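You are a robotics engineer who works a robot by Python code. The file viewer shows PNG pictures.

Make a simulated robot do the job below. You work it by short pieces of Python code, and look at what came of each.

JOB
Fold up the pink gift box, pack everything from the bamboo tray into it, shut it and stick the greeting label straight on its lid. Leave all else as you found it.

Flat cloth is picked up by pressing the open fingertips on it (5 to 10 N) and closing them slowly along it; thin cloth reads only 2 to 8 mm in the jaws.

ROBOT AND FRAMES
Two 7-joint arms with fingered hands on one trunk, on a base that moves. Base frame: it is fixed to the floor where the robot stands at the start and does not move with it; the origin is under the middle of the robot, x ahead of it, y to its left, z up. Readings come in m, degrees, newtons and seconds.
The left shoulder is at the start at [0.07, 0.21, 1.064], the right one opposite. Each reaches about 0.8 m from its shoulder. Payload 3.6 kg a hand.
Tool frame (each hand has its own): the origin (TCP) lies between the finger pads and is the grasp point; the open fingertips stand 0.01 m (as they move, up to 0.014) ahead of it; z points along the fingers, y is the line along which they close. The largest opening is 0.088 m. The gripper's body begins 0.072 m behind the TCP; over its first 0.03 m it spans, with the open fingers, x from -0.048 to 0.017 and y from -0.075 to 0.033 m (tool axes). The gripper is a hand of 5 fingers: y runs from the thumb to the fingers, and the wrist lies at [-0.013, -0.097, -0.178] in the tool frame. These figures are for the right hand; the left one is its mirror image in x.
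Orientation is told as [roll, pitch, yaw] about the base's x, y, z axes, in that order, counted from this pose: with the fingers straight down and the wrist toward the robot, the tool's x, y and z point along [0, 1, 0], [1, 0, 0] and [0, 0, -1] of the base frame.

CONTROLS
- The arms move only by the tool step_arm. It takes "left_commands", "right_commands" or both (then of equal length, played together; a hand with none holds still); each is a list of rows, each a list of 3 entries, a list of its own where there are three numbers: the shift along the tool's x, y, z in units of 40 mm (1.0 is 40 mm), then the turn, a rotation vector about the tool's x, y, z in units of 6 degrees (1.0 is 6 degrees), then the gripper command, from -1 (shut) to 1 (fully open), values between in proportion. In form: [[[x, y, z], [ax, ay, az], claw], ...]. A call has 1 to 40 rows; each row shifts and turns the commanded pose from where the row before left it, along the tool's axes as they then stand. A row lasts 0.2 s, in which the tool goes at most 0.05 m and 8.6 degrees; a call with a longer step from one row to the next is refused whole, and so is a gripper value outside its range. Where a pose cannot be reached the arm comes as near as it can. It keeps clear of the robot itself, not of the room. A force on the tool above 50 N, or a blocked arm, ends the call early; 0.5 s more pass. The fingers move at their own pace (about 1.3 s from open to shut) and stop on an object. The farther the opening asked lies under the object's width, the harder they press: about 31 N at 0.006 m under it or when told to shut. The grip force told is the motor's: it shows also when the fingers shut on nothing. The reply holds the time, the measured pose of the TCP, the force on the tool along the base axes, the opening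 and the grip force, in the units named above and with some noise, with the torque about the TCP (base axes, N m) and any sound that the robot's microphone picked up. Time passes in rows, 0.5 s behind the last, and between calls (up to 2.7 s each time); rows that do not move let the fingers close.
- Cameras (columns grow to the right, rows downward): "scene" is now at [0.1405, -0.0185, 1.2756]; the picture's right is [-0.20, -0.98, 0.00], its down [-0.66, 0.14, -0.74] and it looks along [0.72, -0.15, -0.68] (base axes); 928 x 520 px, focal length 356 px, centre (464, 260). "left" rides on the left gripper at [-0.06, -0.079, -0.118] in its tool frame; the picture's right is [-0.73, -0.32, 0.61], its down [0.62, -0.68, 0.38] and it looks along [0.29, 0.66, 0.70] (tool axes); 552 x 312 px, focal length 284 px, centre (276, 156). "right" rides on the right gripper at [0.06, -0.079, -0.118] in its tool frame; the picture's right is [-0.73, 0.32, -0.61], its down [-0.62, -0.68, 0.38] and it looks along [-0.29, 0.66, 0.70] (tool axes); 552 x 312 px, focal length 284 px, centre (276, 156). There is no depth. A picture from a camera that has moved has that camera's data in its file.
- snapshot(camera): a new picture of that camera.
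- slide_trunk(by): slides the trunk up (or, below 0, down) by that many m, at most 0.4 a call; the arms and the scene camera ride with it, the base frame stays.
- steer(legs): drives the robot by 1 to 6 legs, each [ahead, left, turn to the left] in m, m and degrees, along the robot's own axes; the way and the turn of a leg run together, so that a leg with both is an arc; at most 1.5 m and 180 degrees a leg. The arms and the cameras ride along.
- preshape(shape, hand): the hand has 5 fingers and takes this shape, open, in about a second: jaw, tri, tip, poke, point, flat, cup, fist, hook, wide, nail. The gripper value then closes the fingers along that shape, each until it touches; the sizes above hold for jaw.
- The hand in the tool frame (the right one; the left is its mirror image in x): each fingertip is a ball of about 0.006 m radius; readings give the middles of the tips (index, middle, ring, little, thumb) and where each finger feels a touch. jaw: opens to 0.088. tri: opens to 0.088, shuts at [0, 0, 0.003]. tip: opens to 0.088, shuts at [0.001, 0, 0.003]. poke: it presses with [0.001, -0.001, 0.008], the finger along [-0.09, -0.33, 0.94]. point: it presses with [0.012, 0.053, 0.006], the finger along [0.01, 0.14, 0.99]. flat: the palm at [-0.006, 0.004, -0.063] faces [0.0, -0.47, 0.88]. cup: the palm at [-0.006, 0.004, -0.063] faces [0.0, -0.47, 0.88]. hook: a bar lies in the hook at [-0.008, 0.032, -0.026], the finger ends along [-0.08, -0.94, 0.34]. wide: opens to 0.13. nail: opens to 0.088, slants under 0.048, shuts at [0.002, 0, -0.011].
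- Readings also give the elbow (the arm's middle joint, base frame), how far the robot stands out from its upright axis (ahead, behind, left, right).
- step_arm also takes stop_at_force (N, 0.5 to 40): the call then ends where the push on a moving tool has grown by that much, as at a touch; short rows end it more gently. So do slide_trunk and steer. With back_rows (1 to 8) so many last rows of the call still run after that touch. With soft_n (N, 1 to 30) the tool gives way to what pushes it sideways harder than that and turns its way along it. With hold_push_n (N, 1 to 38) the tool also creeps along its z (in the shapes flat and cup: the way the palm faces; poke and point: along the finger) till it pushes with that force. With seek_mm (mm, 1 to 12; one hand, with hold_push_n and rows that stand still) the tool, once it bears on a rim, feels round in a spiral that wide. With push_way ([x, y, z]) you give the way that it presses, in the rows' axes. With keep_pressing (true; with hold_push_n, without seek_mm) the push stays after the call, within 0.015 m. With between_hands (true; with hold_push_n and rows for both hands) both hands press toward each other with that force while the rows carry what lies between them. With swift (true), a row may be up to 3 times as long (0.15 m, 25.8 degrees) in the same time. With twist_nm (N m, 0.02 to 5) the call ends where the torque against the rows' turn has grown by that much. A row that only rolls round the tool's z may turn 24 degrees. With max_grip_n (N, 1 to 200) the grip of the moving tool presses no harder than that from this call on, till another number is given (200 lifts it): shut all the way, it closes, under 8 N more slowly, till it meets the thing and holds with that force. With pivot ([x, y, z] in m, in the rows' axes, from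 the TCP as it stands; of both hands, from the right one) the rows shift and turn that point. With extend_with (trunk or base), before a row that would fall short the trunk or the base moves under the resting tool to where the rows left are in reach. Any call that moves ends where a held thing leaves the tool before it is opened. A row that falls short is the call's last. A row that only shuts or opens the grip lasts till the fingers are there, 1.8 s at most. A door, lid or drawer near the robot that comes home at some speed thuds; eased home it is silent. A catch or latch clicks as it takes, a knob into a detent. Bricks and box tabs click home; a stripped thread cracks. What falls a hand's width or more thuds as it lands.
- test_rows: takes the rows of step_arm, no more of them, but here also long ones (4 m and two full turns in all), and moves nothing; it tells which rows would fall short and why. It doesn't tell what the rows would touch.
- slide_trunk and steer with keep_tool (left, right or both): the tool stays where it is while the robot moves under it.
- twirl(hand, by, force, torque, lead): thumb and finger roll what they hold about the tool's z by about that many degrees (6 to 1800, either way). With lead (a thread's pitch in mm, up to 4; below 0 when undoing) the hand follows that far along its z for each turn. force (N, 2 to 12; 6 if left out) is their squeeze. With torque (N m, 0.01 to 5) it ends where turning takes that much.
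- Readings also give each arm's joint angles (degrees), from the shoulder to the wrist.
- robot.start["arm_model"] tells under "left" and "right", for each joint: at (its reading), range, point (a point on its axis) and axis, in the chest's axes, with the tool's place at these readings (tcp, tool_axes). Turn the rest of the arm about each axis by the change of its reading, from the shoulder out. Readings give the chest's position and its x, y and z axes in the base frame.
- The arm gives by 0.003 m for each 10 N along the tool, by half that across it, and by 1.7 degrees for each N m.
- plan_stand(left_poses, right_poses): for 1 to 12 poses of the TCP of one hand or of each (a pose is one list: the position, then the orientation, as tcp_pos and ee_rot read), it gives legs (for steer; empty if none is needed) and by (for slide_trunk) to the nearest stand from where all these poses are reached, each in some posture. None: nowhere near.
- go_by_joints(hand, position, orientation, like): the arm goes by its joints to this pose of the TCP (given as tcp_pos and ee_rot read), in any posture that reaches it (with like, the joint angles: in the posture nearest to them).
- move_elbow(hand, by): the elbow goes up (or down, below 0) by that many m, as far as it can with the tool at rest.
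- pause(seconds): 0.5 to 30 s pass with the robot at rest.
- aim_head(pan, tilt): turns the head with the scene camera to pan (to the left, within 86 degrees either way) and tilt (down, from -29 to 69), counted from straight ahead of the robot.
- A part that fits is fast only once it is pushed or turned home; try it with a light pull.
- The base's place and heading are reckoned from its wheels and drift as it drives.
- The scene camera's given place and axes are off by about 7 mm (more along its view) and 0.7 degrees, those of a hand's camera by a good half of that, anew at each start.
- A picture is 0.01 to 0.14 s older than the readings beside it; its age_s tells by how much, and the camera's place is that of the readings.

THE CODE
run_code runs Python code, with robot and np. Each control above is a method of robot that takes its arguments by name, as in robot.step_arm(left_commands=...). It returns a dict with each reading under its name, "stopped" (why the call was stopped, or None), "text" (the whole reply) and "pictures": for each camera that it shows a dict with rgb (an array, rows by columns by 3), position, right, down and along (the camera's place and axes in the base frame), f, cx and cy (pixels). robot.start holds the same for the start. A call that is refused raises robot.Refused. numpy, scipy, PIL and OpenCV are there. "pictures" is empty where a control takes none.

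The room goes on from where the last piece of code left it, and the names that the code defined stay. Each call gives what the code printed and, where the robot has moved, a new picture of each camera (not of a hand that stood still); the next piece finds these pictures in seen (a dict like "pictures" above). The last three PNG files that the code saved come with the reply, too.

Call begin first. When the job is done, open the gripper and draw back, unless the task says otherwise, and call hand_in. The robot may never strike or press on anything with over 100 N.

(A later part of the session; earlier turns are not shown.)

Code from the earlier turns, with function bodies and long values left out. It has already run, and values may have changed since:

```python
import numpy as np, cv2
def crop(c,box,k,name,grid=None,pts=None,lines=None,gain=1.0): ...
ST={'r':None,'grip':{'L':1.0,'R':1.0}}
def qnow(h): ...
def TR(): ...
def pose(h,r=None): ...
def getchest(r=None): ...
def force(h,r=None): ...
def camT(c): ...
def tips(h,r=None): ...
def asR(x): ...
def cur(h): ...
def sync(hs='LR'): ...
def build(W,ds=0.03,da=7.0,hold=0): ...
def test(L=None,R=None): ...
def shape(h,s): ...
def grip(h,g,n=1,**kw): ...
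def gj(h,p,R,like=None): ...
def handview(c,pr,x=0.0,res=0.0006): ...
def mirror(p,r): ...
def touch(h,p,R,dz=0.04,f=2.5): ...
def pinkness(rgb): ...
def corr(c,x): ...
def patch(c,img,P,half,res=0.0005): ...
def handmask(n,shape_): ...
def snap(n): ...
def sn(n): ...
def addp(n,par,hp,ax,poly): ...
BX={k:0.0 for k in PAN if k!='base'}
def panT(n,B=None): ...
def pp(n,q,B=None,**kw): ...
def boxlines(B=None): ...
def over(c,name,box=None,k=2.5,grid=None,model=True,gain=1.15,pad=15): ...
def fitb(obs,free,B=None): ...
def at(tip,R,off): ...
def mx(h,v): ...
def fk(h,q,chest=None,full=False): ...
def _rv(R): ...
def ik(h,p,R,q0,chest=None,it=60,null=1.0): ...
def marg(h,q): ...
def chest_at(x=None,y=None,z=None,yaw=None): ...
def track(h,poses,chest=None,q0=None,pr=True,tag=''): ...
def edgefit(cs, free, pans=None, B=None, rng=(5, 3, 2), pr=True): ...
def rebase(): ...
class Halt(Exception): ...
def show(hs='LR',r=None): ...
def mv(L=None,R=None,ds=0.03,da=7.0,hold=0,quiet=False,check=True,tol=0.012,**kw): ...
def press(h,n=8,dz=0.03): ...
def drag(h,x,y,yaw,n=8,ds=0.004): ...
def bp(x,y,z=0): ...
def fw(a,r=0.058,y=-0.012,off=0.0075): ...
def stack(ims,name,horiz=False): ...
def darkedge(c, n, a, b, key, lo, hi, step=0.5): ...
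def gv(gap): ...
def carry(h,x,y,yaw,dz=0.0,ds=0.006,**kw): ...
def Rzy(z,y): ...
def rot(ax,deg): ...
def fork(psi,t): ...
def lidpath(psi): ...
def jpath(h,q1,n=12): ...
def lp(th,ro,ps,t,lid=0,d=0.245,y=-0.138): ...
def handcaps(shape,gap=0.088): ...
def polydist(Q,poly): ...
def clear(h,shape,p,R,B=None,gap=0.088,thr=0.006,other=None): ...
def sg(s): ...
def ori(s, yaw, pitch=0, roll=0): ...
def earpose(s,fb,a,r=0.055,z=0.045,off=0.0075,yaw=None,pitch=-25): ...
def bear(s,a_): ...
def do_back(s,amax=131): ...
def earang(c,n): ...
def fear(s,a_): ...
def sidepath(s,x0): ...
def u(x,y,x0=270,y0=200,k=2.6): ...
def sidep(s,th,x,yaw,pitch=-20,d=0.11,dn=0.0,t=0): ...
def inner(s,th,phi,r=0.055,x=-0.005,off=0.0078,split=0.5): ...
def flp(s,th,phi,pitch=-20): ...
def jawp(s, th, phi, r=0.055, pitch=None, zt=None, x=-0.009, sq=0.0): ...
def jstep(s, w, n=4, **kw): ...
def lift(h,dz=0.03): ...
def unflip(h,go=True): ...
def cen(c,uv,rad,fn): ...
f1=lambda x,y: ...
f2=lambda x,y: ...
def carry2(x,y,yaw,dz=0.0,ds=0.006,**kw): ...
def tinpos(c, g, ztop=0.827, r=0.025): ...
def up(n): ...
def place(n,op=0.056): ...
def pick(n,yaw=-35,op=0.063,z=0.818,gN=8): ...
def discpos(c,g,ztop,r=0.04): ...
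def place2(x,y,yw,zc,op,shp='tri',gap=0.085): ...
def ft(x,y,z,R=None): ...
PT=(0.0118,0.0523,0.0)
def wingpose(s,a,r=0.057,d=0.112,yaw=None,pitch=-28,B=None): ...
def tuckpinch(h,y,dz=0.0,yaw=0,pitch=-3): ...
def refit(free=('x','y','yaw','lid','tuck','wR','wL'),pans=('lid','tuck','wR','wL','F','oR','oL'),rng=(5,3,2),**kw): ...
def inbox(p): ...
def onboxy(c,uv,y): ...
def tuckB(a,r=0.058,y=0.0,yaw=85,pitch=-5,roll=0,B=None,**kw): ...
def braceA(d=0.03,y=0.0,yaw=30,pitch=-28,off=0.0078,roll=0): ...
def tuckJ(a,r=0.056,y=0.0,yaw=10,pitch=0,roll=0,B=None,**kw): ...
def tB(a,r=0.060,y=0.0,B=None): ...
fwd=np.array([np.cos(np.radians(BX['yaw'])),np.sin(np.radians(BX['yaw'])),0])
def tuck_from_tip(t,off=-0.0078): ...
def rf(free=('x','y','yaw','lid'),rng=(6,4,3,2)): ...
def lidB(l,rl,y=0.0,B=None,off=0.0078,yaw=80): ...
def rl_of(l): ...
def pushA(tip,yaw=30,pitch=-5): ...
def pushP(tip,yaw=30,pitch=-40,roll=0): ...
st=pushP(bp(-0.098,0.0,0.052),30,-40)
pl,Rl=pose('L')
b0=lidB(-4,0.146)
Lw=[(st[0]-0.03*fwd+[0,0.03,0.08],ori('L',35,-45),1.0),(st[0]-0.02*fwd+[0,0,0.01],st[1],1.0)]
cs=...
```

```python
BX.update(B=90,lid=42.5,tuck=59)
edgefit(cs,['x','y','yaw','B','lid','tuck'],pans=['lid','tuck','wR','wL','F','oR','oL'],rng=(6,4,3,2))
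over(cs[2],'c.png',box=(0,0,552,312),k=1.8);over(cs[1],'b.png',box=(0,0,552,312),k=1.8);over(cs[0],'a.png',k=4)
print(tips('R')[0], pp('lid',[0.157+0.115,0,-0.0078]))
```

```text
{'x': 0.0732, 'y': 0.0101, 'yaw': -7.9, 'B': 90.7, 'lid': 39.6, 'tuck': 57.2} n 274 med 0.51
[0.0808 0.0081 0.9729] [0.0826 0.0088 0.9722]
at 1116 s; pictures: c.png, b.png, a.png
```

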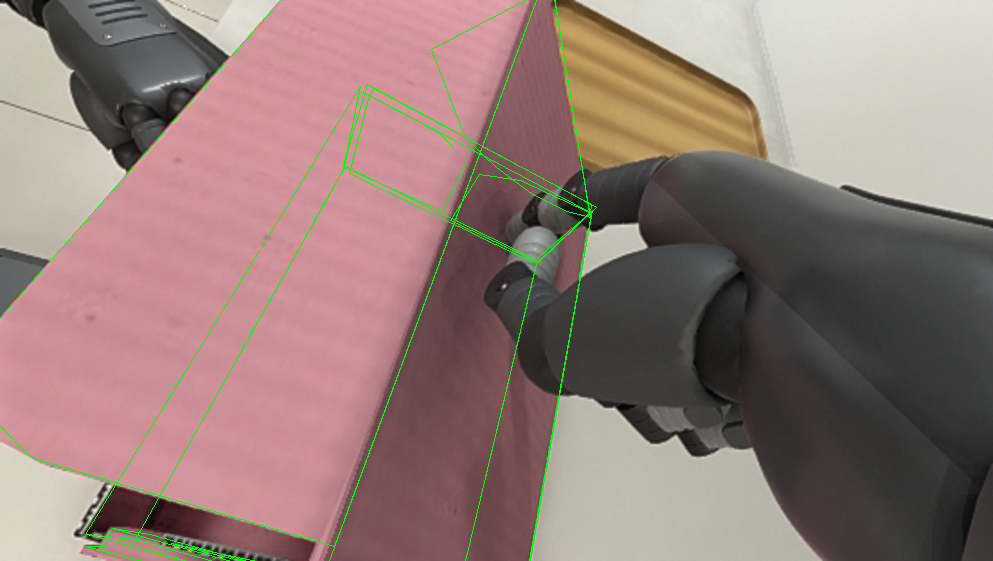

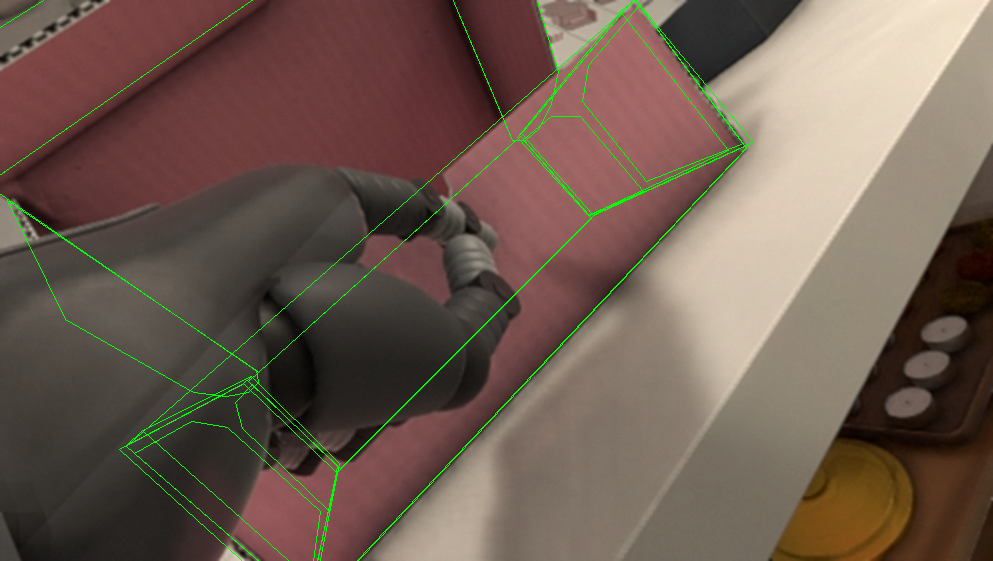

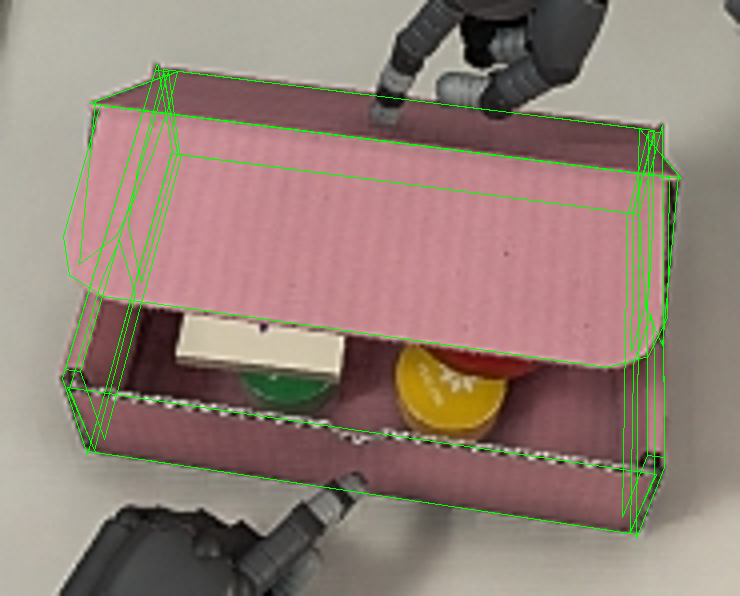

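```python
Bf=dict(BX)
a1=pushP(bp(-0.16,0,0.10),32,-45)
mv(L=[pushP(bp(-0.14,0,0.06),30,-42),a1],ds=0.02,quiet=True)
mv(R=[lidB(l,r_,B=Bf) for l,r_ in zip(np.linspace(40,57.5,6)[1:],np.linspace(0.115,0.082,6)[1:])],ds=0.008,da=3,quiet=True)
print(np.round(force('R'),1))
cs=refit(free=('x','y','yaw','B','lid','tuck'),rng=(8,5,3,2),lid=57)
def tuckA(a,r,y=0.0,B=None,yaw=32,pitch=-45,**kw): return pushP(pp('tuck',[0.3125+r,y,-0.0078],B=B,tuck=a,**kw),yaw,pitch)
a2=pushP(bp(-0.15,0,0.165),32,-45); a3=tuckA(45,0.063)
for a in (45,60,80,100):
    q=tuckA(a,0.06); print(a,clear('L','point',*q,B=dict(BX,tuck=max(a,57)),thr=0.008,other=('R','point',*pose('R'),0.08)))
track('L',[a2,a3,tuckA(80,0.06),tuckA(100,0.056)],chest_at(),q0=qnow('L'))
over(cs[0],'a.png',k=4); over(cs[2],'c.png',box=(0,0,552,312),k=1.8);over(cs[1],'b.png',box=(0,0,552,312),k=1.8)
```

```text
[1.7 0.5 2.6]
{'x': 0.0734, 'y': 0.0104, 'yaw': -7.9, 'B': 90.1, 'lid': 57.3, 'tuck': 61.6} n 288 med 0.5
45 
60 ring/tuck:1 index/tuck:2 little/tuck:3 middle/tuck:5
80 index/tuck:1 little/tuck:6 ring/tuck:6
100 index/tuck:0
 L score 6 ['6/j4', '11/j4', '19/j4', '23/j4'] q0 [ 10  61 -83 138 105  43 -81] elb [-0.28  0.47  1.07] [-0.25  0.45  1.04]
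at 1120 s; pictures: scene, right, left, a.png, c.png, b.png
```

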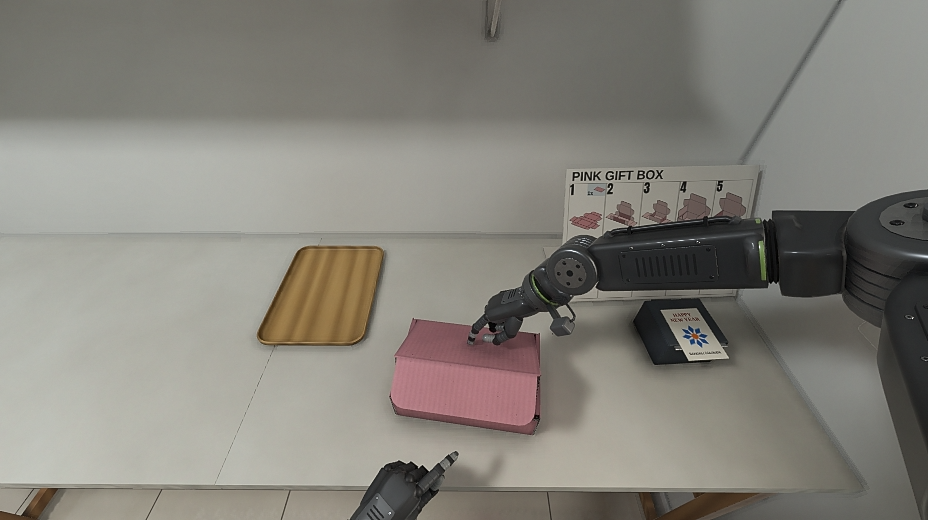

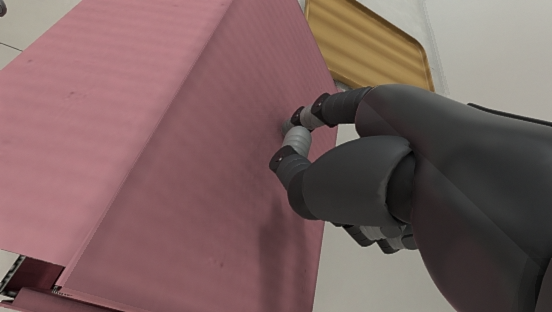

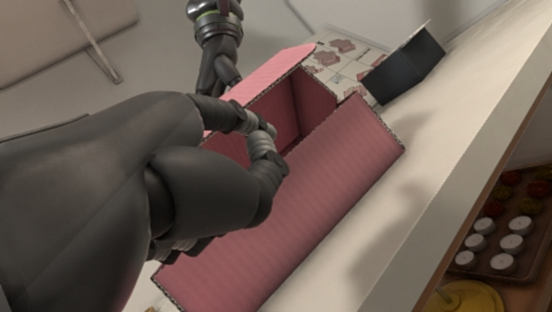

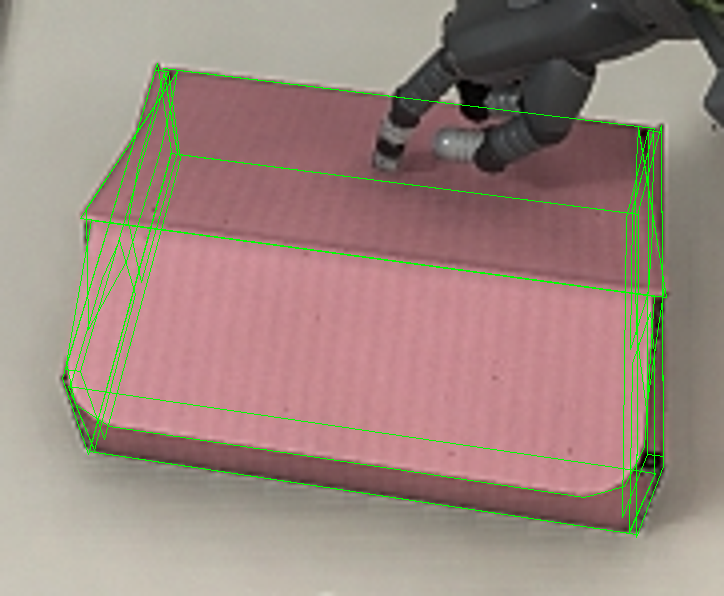

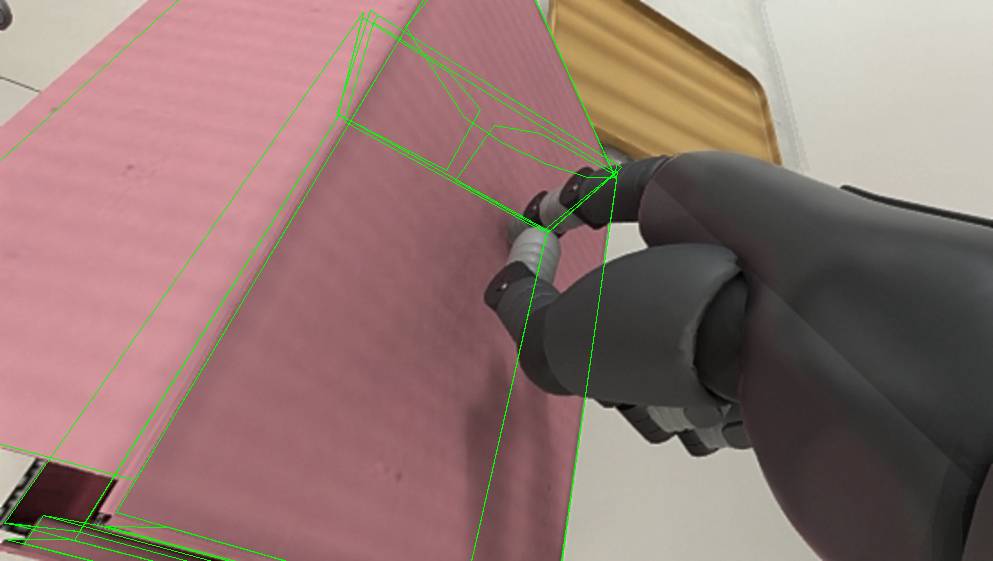

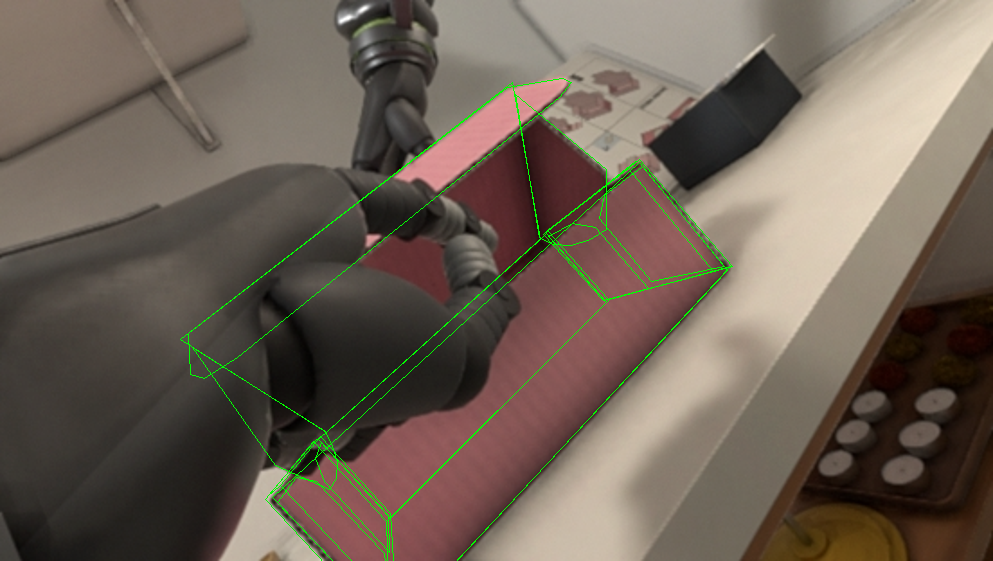

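```python
def tobox(p):
    q=np.array(p)-bp(0,0,0); a=np.radians(BX['yaw']); return np.array([q[0]*np.cos(a)+q[1]*np.sin(a),-q[0]*np.sin(a)+q[1]*np.cos(a),q[2]])
print('wall top inner',np.round(tobox(pp('F',[-0.157,0,0.0015])),4))
for a in (90,95,100,105): print(a,np.round(tobox(pp('tuck',[0.3845,0,-0.0015],tuck=a)),4))
Bf=dict(BX)
mv(L=[pushP(bp(-0.14,0,0.16),32,-47),tuckA(48,0.063,B=Bf,pitch=-45)],ds=0.015,quiet=True)
for aa,rr in (((56,64,72,80),(0.063,0.063,0.062,0.061)),((86,92,97),(0.060,0.059,0.058))):
    mv(L=[tuckA(a,r,B=Bf) for a,r in zip(aa,rr)],ds=0.006,da=3,quiet=True)
    print(aa[-1],np.round(force('L'),1),np.round(force('R'),1))
    cs=refit(free=('x','y','yaw','B','lid','tuck'),rng=(8,5,3,2),tuck=aa[-1]-2)
    print(tuck_from_tip(tips('L')[0]),np.round(tobox(pp('tuck',[0.3845,0,-0.0015])),4))
    Bf=dict(BX)
over(cs[0],'a.png',k=4); over(cs[2],'c.png',box=(0,0,552,312),k=1.8);over(cs[1],'b.png',box=(0,0,552,312),k=1.8)
```

```text
wall top inner [-0.0816 -0.      0.078 ]
90 [-0.0922  0.      0.1019]
95 [-0.0868  0.      0.0986]
100 [-0.0812  0.      0.0959]
105 [-0.0753  0.      0.0936]
80 [-1.6  0.5  0.1] [1.2 0.2 1.7]
{'x': 0.0735, 'y': 0.0106, 'yaw': -8.0, 'B': 90.1, 'lid': 59.0, 'tuck': 74.1} n 258 med 0.49
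(np.float64(78.5), np.float64(0.0557)) [-0.1081  0.      0.1098]
97 [-1.3  0.7  1. ] [ 0.7 -0.   0.3]
{'x': 0.0823, 'y': 0.0088, 'yaw': -8.5, 'B': 90.2, 'lid': 59.5, 'tuck': 84.8} n 225 med 0.47
(np.float64(89.0), np.float64(0.0622)) [-0.0985  0.      0.0987]
at 1126 s; pictures: scene, right, left, a.png, c.png, b.png
```

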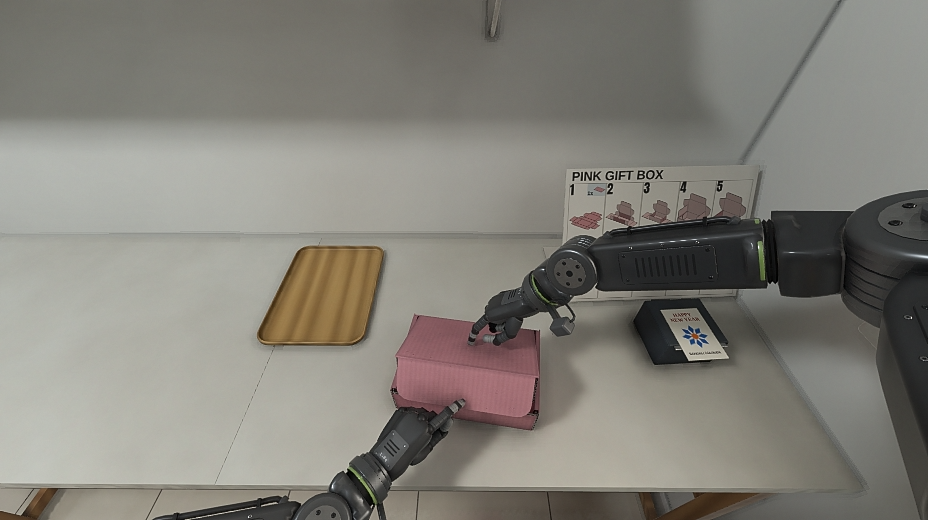

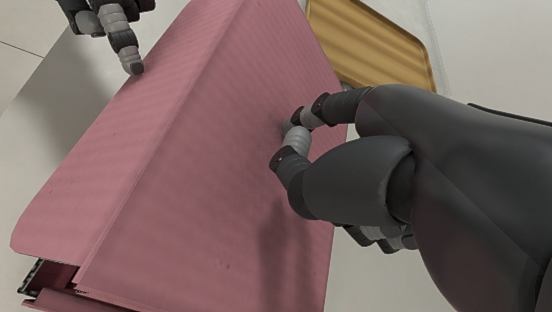

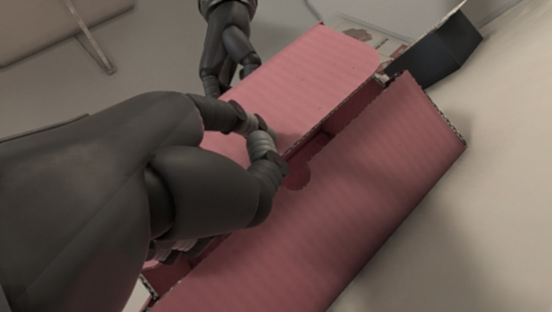

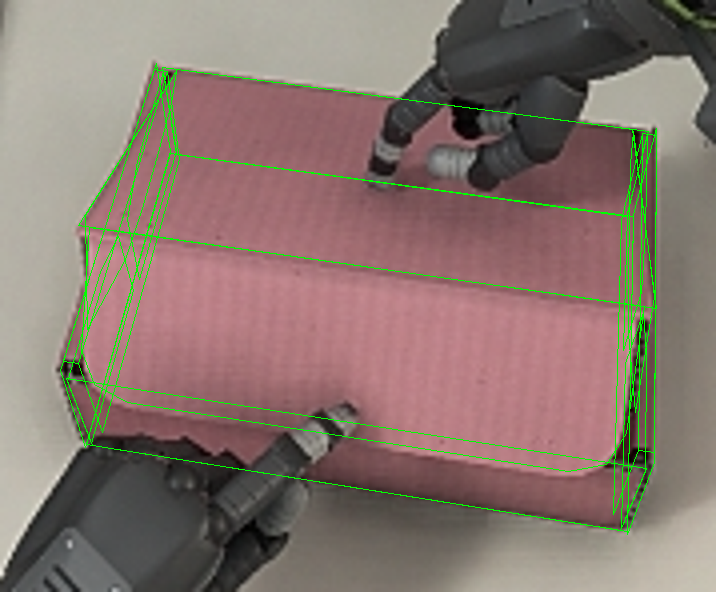

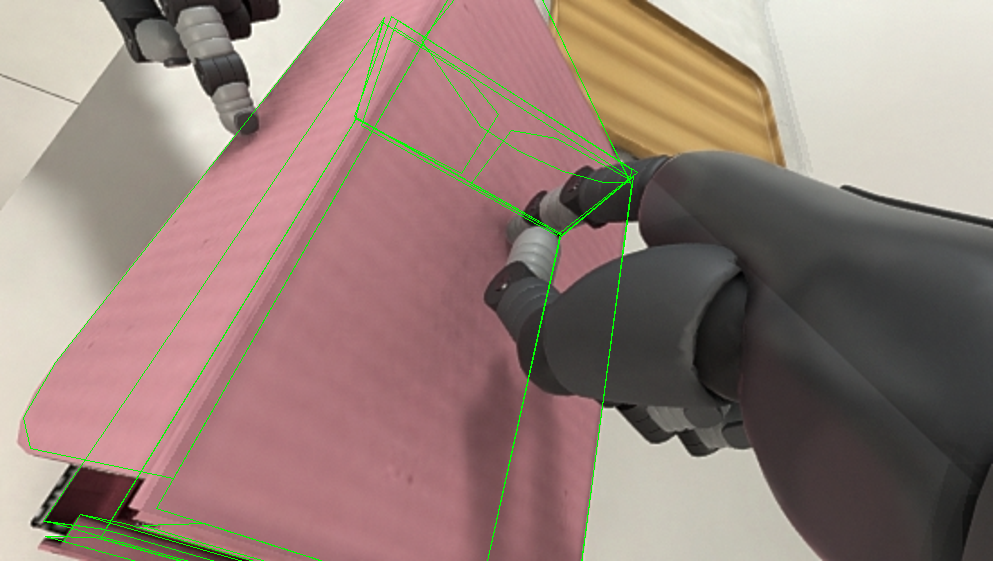

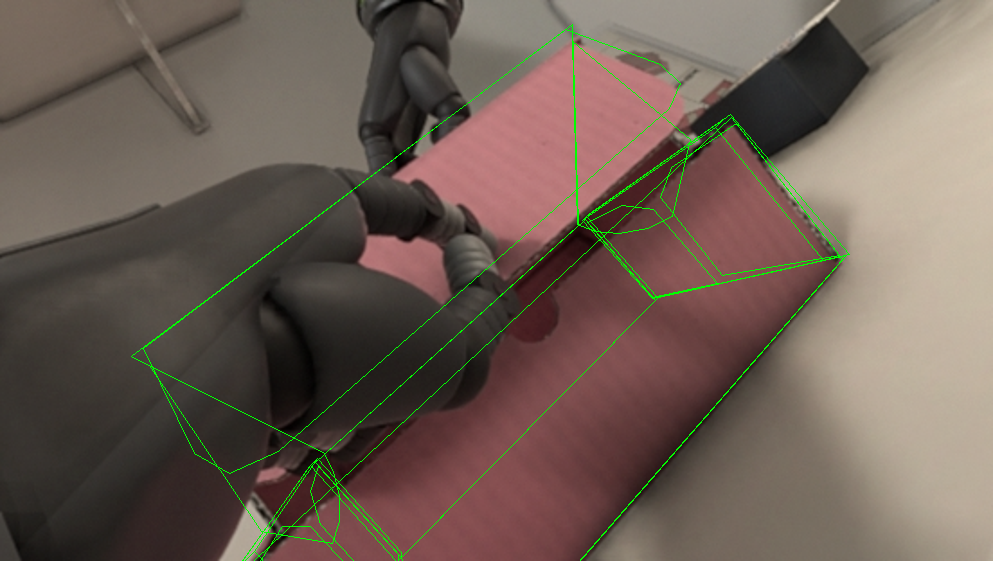

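```python
def multifit(cs,free,starts,pans=('lid','tuck','wR','wL','F','oR','oL'),rng=(5,3,2)):
    out=[]
    for s in starts:
        B=dict(BX,**s); edgefit(cs,list(free),pans=list(pans),B=B,rng=rng); out.append(B)
    return out
Bs=multifit(cs,('x','y','yaw','B','lid','tuck'),[dict(lid=l,tuck=t) for l,t in ((61,86),(63,84),(63,88),(65,85))])
for B in Bs:
    BX0=dict(BX); BX.update(B); print(tuck_from_tip(tips('L')[0])); BX.update(BX0)
over(cs[1],'b.png',box=(0,0,552,312),k=1.8)
BX.update(Bs[1])
over(cs[0],'a.png',k=4); over(cs[2],'c.png',box=(0,0,552,312),k=1.8);over(cs[1],'b.png',box=(0,0,552,312),k=1.8)
print(ST['r']['text'])
```

```text
{'x': 0.0824, 'y': 0.0105, 'yaw': -8.7, 'B': 89.8, 'lid': 62.4, 'tuck': 83.2} n 254 med 0.42
{'x': 0.0824, 'y': 0.0105, 'yaw': -8.7, 'B': 89.8, 'lid': 62.4, 'tuck': 83.2} n 254 med 0.42
{'x': 0.0824, 'y': 0.0105, 'yaw': -8.6, 'B': 89.8, 'lid': 62.4, 'tuck': 86.4} n 230 med 0.41
{'x': 0.0823, 'y': 0.0087, 'yaw': -8.5, 'B': 90.2, 'lid': 59.5, 'tuck': 84.9} n 228 med 0.47
(np.float64(86.0), np.float64(0.0556))
(np.float64(86.0), np.float64(0.0556))
(np.float64(86.0), np.float64(0.0555))
(np.float64(89.5), np.float64(0.0622))
time: 1125.9
left_tcp_pos: [0.5547, 0.12, 0.8728]
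left_ee_rot: [-0.2, -45.0, -23.5]
left_wrist_force: [-1.4, 0.3, 1.0]
left_moment: [-0.01, -0.15, -0.05]
left_finger_gap: 0.0807
left_grip_force: 0.1
left_shape: point
left_fingertips: [[-0.011, 0.0506, -0.0002], [0.0083, -0.0053, -0.0486], [0.0198, -0.0083, -0.0528], [0.0309, -0.0076, -0.0558], [-0.0145, 0.0265, -0.0229]]
left_touch: [[-0.008, 0.0567, 0.0048], -, -, -, -]
left_joint angles: [15.3, 52.4, -79.9, 120.6, 102.5, 35.7, -69.9]
left_elbow: [0.2306, 0.4318, 1.0433]
right_tcp_pos: [0.6918, 0.0551, 0.9311]
right_ee_rot: [7.9, 5.4, 89.0]
right_wrist_force: [0.7, 0.2, 0.3]
right_moment: [0.02, -0.01, -0.01]
right_finger_gap: 0.0807
right_grip_force: 0.1
right_shape: point
right_fingertips: [[0.0124, 0.0531, 0.0003], [-0.0077, -0.0052, -0.0486], [-0.0204, -0.0081, -0.0524], [-0.031, -0.0076, -0.0562], [0.0147, 0.0252, -0.0228]]
right_touch: [[0.015, 0.0559, 0.0043], -, -, -, -]
right_joint angles: [95.7, 34.4, -121.9, 100.1, 110.0, -31.6, -19.4]
right_elbow: [0.6596, -0.2743, 1.2587]
left joints allow a turn about the tool's z of: [230.0, -120.0]
trunk travel left (down, up): [-0.782, 0.158]
robot x, y, heading: [0.227, -0.0219, 16.6]
stands out: [0.531, 0.267, 0.503, 0.439]
chest position: [0.2326, -0.022, 1.2458]
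chest axes: [[0.958, 0.2866, -0.0017], [-0.2866, 0.958, -0.0005], [0.0015, 0.001, 1.0]]
head pan, tilt: [0.1, 44.9]
at 1126 s; pictures: a.png, c.png, b.png
```

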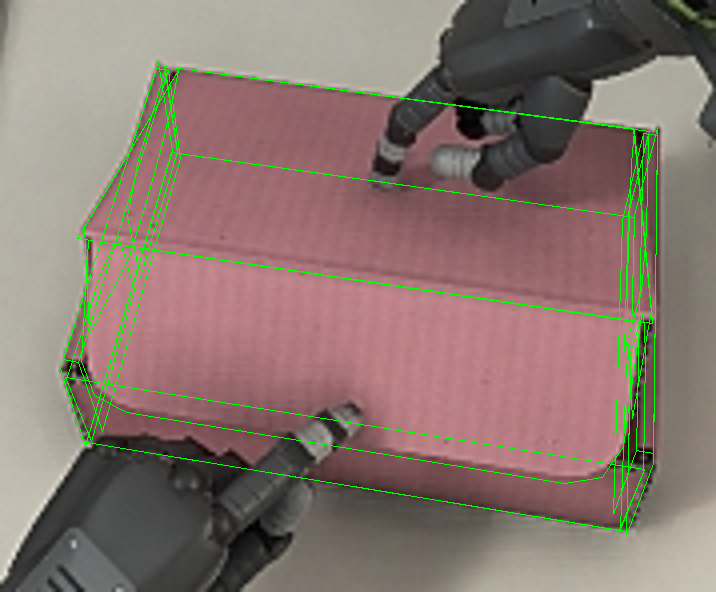

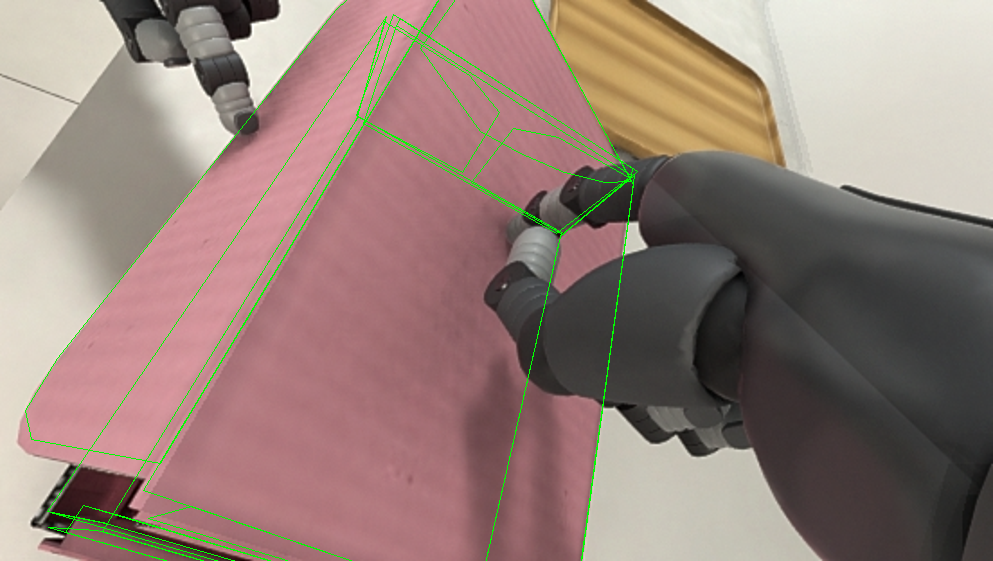

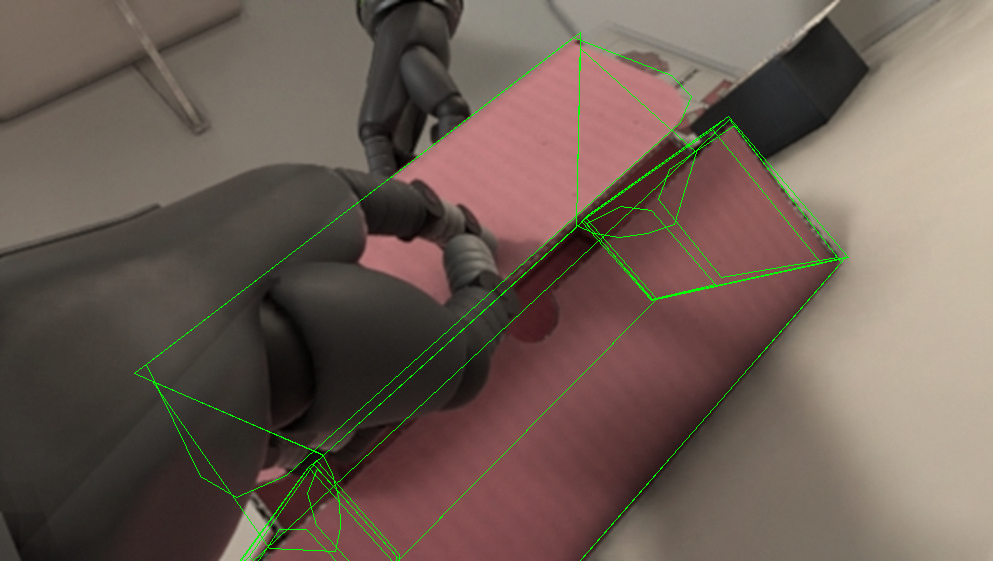

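```python
BX.update(lid=61,tuck=88,y=0.0098)
print(np.round(tobox(tips('R')[0]),4), np.round(tobox(pp('lid',[0.157+0.088,0,-0.0078])),4))
Rb=ori('R',80,10,14)
bs=at(bp(0.0885,0,0.064),Rb,PT)
print(clear('R','point',*bs,thr=0.01))
t=tobox(tips('R')[0])
W=[at(bp(t[0]+0.006,0,t[2]+0.010),ori('R',80,6,8),PT),at(bp(0.10,0,0.105),Rb,PT),at(bp(0.10,0,0.066),Rb,PT)]
track('R',W+[bs],chest_at(),q0=qnow('R'))
mv(R=W[:1],ds=0.003,quiet=True)
print(np.round(force('L'),1))
mv(R=W[1:],ds=0.02,quiet=True)
mv(R=[bs],ds=0.004)
cs=refit(free=('x','y','yaw','B','lid','tuck'))
print(tuck_from_tip(tips('L')[0]))
over(cs[0],'a.png',k=4); over(cs[1],'b.png',box=(0,0,552,312),k=1.8)
```

```text
[ 0.004 -0.002  0.126] [0.0063 0.     0.1277]
index/B:3 thumb/B:3 thumb/lid:3 index/lid:6
 R score 26 ['26/j3', '27/j6', '29/j6', '31/j6'] q0 [  96   34 -121   99  110  -33  -18] elb [-0.04 -0.35  1.26] [-0.02 -0.28  1.18]
  err R [-0.1 -3.3 -0.6] mm 0.5 deg
[-1.8  1.8  0.8]
R p [ 0.1632 -0.0595  0.8713] rpy [14.  10.3 71.6] F [-0.1 -0.3  0.8] gap 0.0807 gf 0.0 q [  79   22 -110   61  123  -50  -42] elb [-0.03 -0.29  1.18]
  | left_touch: [[-0.0082, 0.0569, 0.004], -, -, -, -]
  | right_touch: [[0.0175, 0.0517, 0.0012], -, -, -, -]
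  err R [-0.8 -2.9 -0.5] mm 0.5 deg
{'x': 0.0815, 'y': 0.01, 'yaw': -8.1, 'B': 88.1, 'lid': 63.9, 'tuck': 81.9} n 246 med 0.42
(np.float64(85.5), np.float64(0.0572))
at 1130 s; pictures: scene, right, a.png, b.png
```

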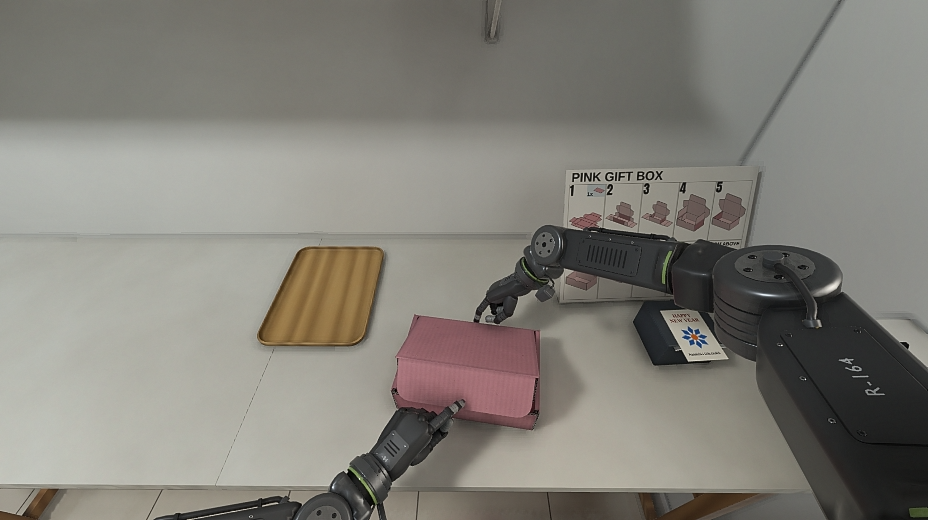

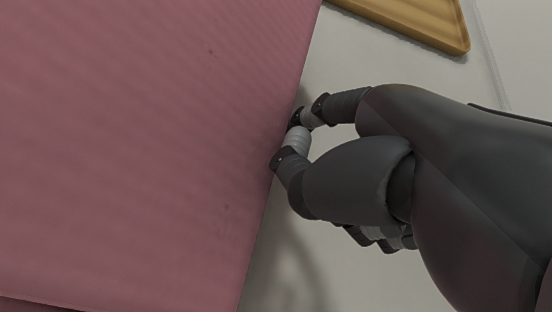

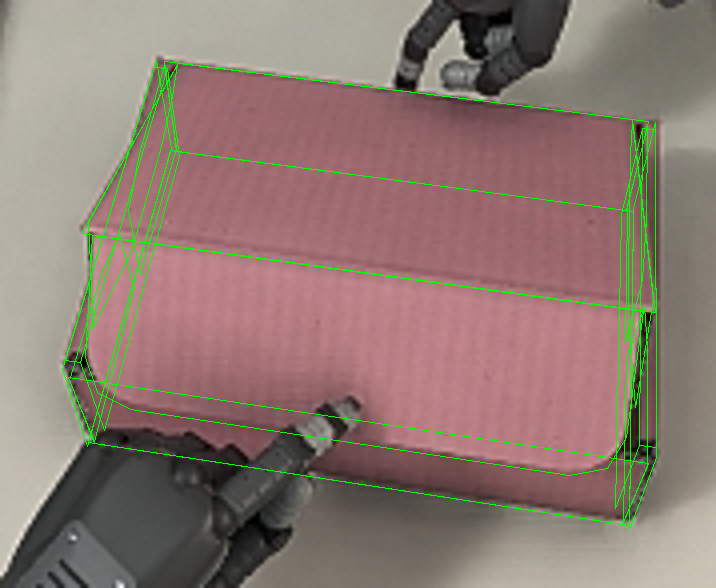

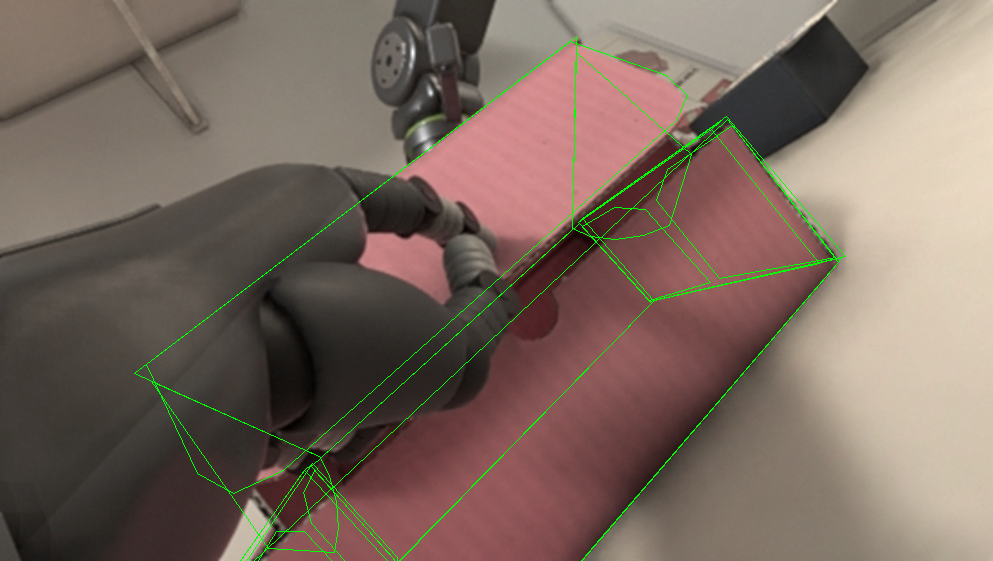

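```python
t=tobox(tips('L')[0]); print(np.round(t,4))
pl,Rl=cur('L')[:2]
def Lto(x,z,y=None):
    t=tobox(tips('L')[0]); d=bp(x,t[1] if y is None else y,z)-bp(*t); p,R=cur('L')[:2]; return (p+d,R)
mv(L=[Lto(-0.088,0.1055)],ds=0.003,quiet=True); print(np.round(force('L'),1),np.round(force('R'),1))
mv(L=[Lto(-0.080,0.103)],ds=0.003,quiet=True); print(np.round(force('L'),1),np.round(force('R'),1))
cs=refit(free=('x','y','yaw','B','lid','tuck'),tuck=102,lid=62,B=89.5,rng=(6,4,3,2))
print(tuck_from_tip(tips('L')[0]),np.round(tobox(tips('L')[0]),4),np.round(tobox(pp('tuck',[0.3845,0,-0.0015])),4))
crop(cs[0],(380,305,560,440),5,'a.png',gain=1.15)
over(cs[1],'b.png',box=(0,0,552,312),k=1.8)
crop(cs[1],(230,20,460,220),4,'c.png',gain=1.5)
```

```text
[-0.0929 -0.0009  0.1065]
[-3.   1.2  0.2] [1.  0.  0.1]
[-2.5  1.   1.7] [ 2.2 -0.1 -0.7]
{'x': 0.0836, 'y': 0.0086, 'yaw': -7.9, 'B': 89.2, 'lid': 61.4, 'tuck': 96.2} n 243 med 0.38
(np.float64(100.5), np.float64(0.0568)) [-0.0814 -0.0007  0.1032] [-0.0851  0.      0.0887]
at 1133 s; pictures: scene, left, a.png, b.png, c.png
```

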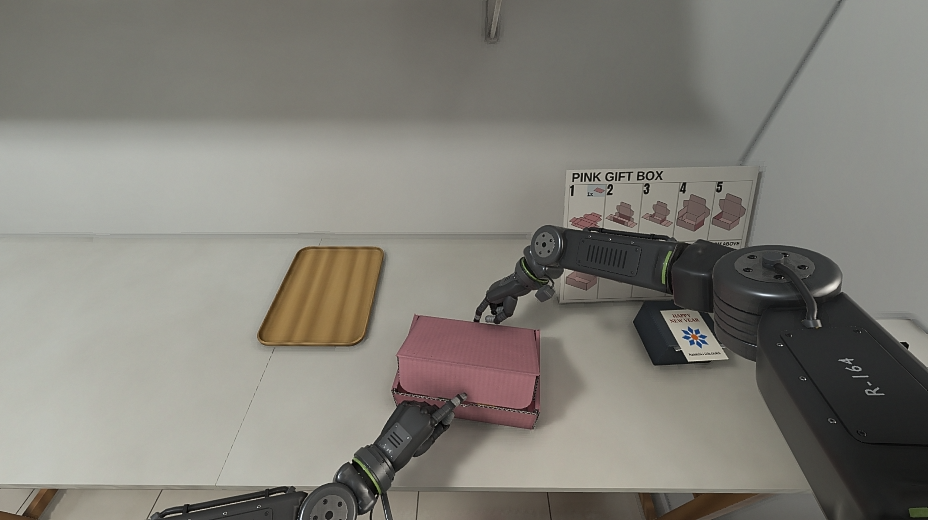

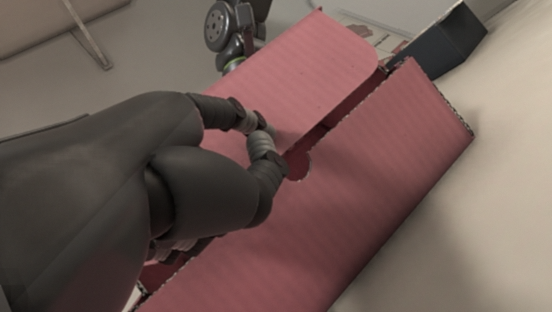

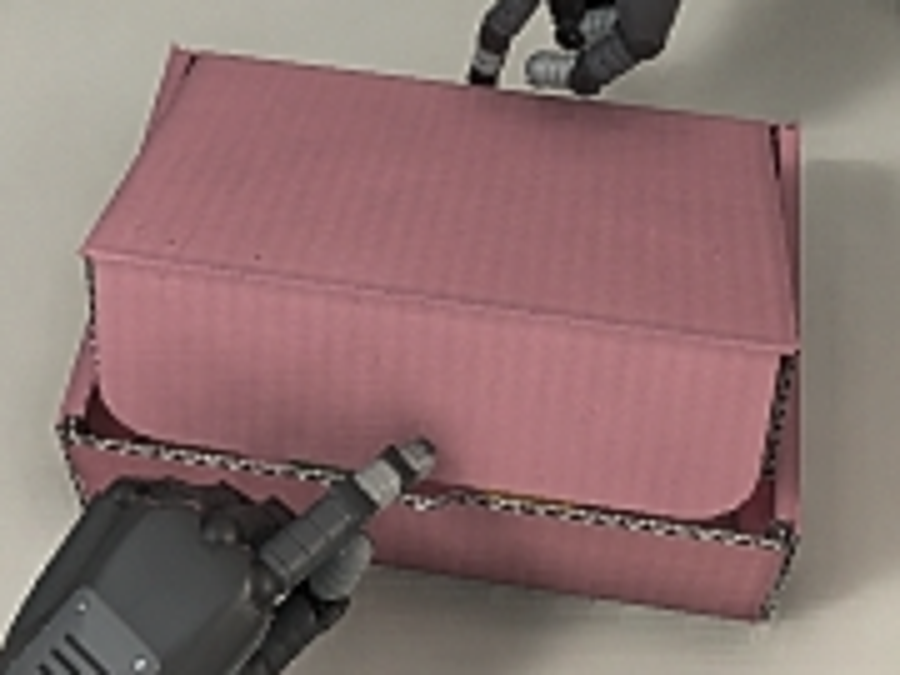

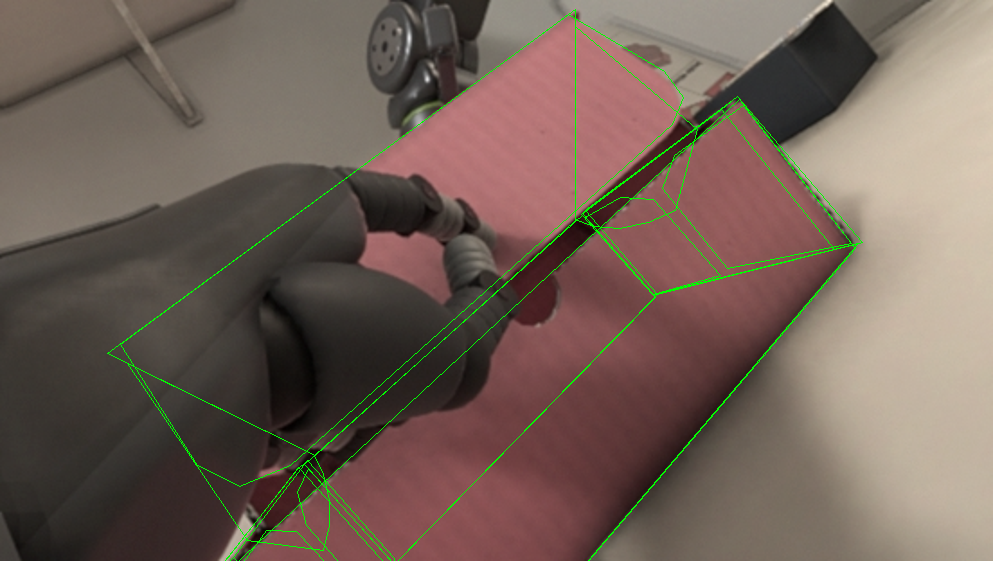

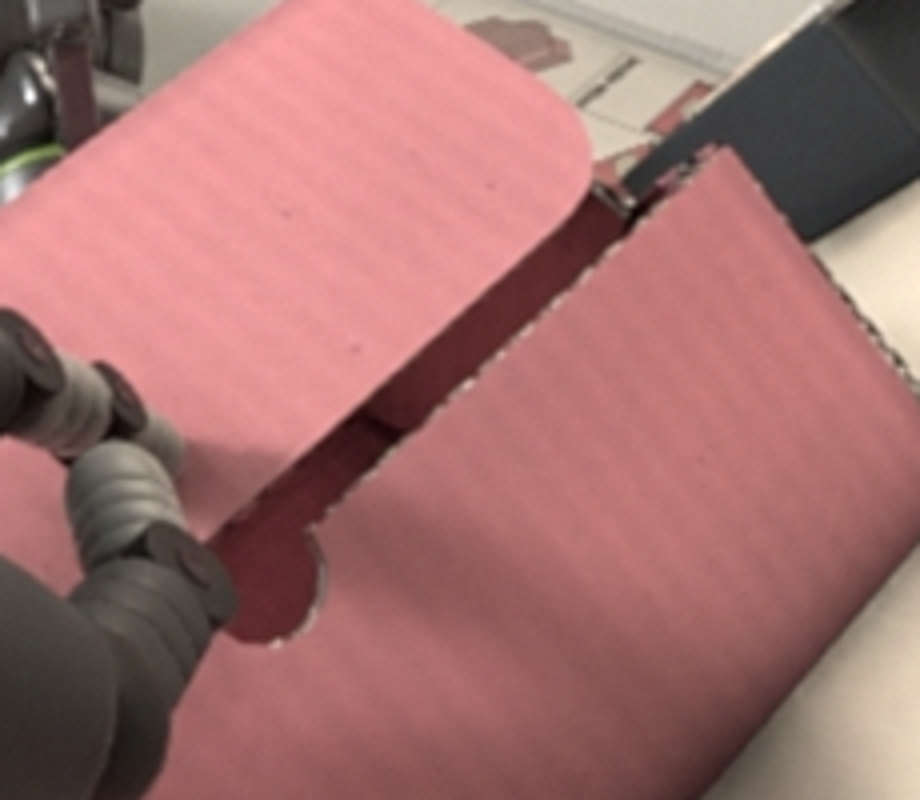

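```python
pl,Rl=cur('L')[:2]
mv(L=[(pl+0.0035*fwd+[0,0,-0.002],Rl)],ds=0.002,quiet=True); print(np.round(force('L'),1),np.round(force('R'),1))
c_=snap('scene'); crop(c_,(380,365,560,440),5,'a1.png',gain=1.15)
mv(L=[(pl+0.003*fwd+[0,0,-0.009],Rl)],ds=0.003,quiet=True); print(np.round(force('L'),1),np.round(force('R'),1))
c_=snap('scene'); crop(c_,(380,365,560,440),5,'a2.png',gain=1.15)
mv(L=[(pl+0.002*fwd+[0,0,-0.016],Rl)],ds=0.003,quiet=True); print(np.round(force('L'),1),np.round(force('R'),1))
cs=refit(free=('x','y','yaw','B','lid','tuck'),tuck=102,lid=67,B=89.5,rng=(6,4,3,2))
crop(cs[0],(380,365,560,440),5,'a3.png',gain=1.15)
from PIL import Image
stack([Image.open(n) for n in ('a1.png','a2.png','a3.png')],'a.png') if False else None
im=np.vstack([np.array(Image.open(n).convert('RGB')) for n in ('a1.png','a2.png','a3.png')]); Image.fromarray(im).save('a.png')
print(tuck_from_tip(tips('L')[0]),np.round(tobox(tips('L')[0]),4),np.round(tobox(pp('tuck',[0.3845,0,-0.0015])),4))
crop(cs[1],(230,20,460,220),4,'c.png',gain=1.5)
```

```text
[-3.1  0.4  0.8] [ 2.4 -0.5  0.6]
[-3.7 -1.   1.7] [ 1.1 -0.3  0.8]
[-1.5 -0.1  1.5] [ 1.4  0.  -0.1]
{'x': 0.084, 'y': 0.0095, 'yaw': -7.9, 'B': 89.4, 'lid': 65.6, 'tuck': 102.2} n 237 med 0.45
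(np.float64(103.0), np.float64(0.064)) [-0.0817  0.0007  0.0828] [-0.0784  0.      0.0739]
at 1136 s; pictures: scene, left, a3.png, a.png, c.png
```

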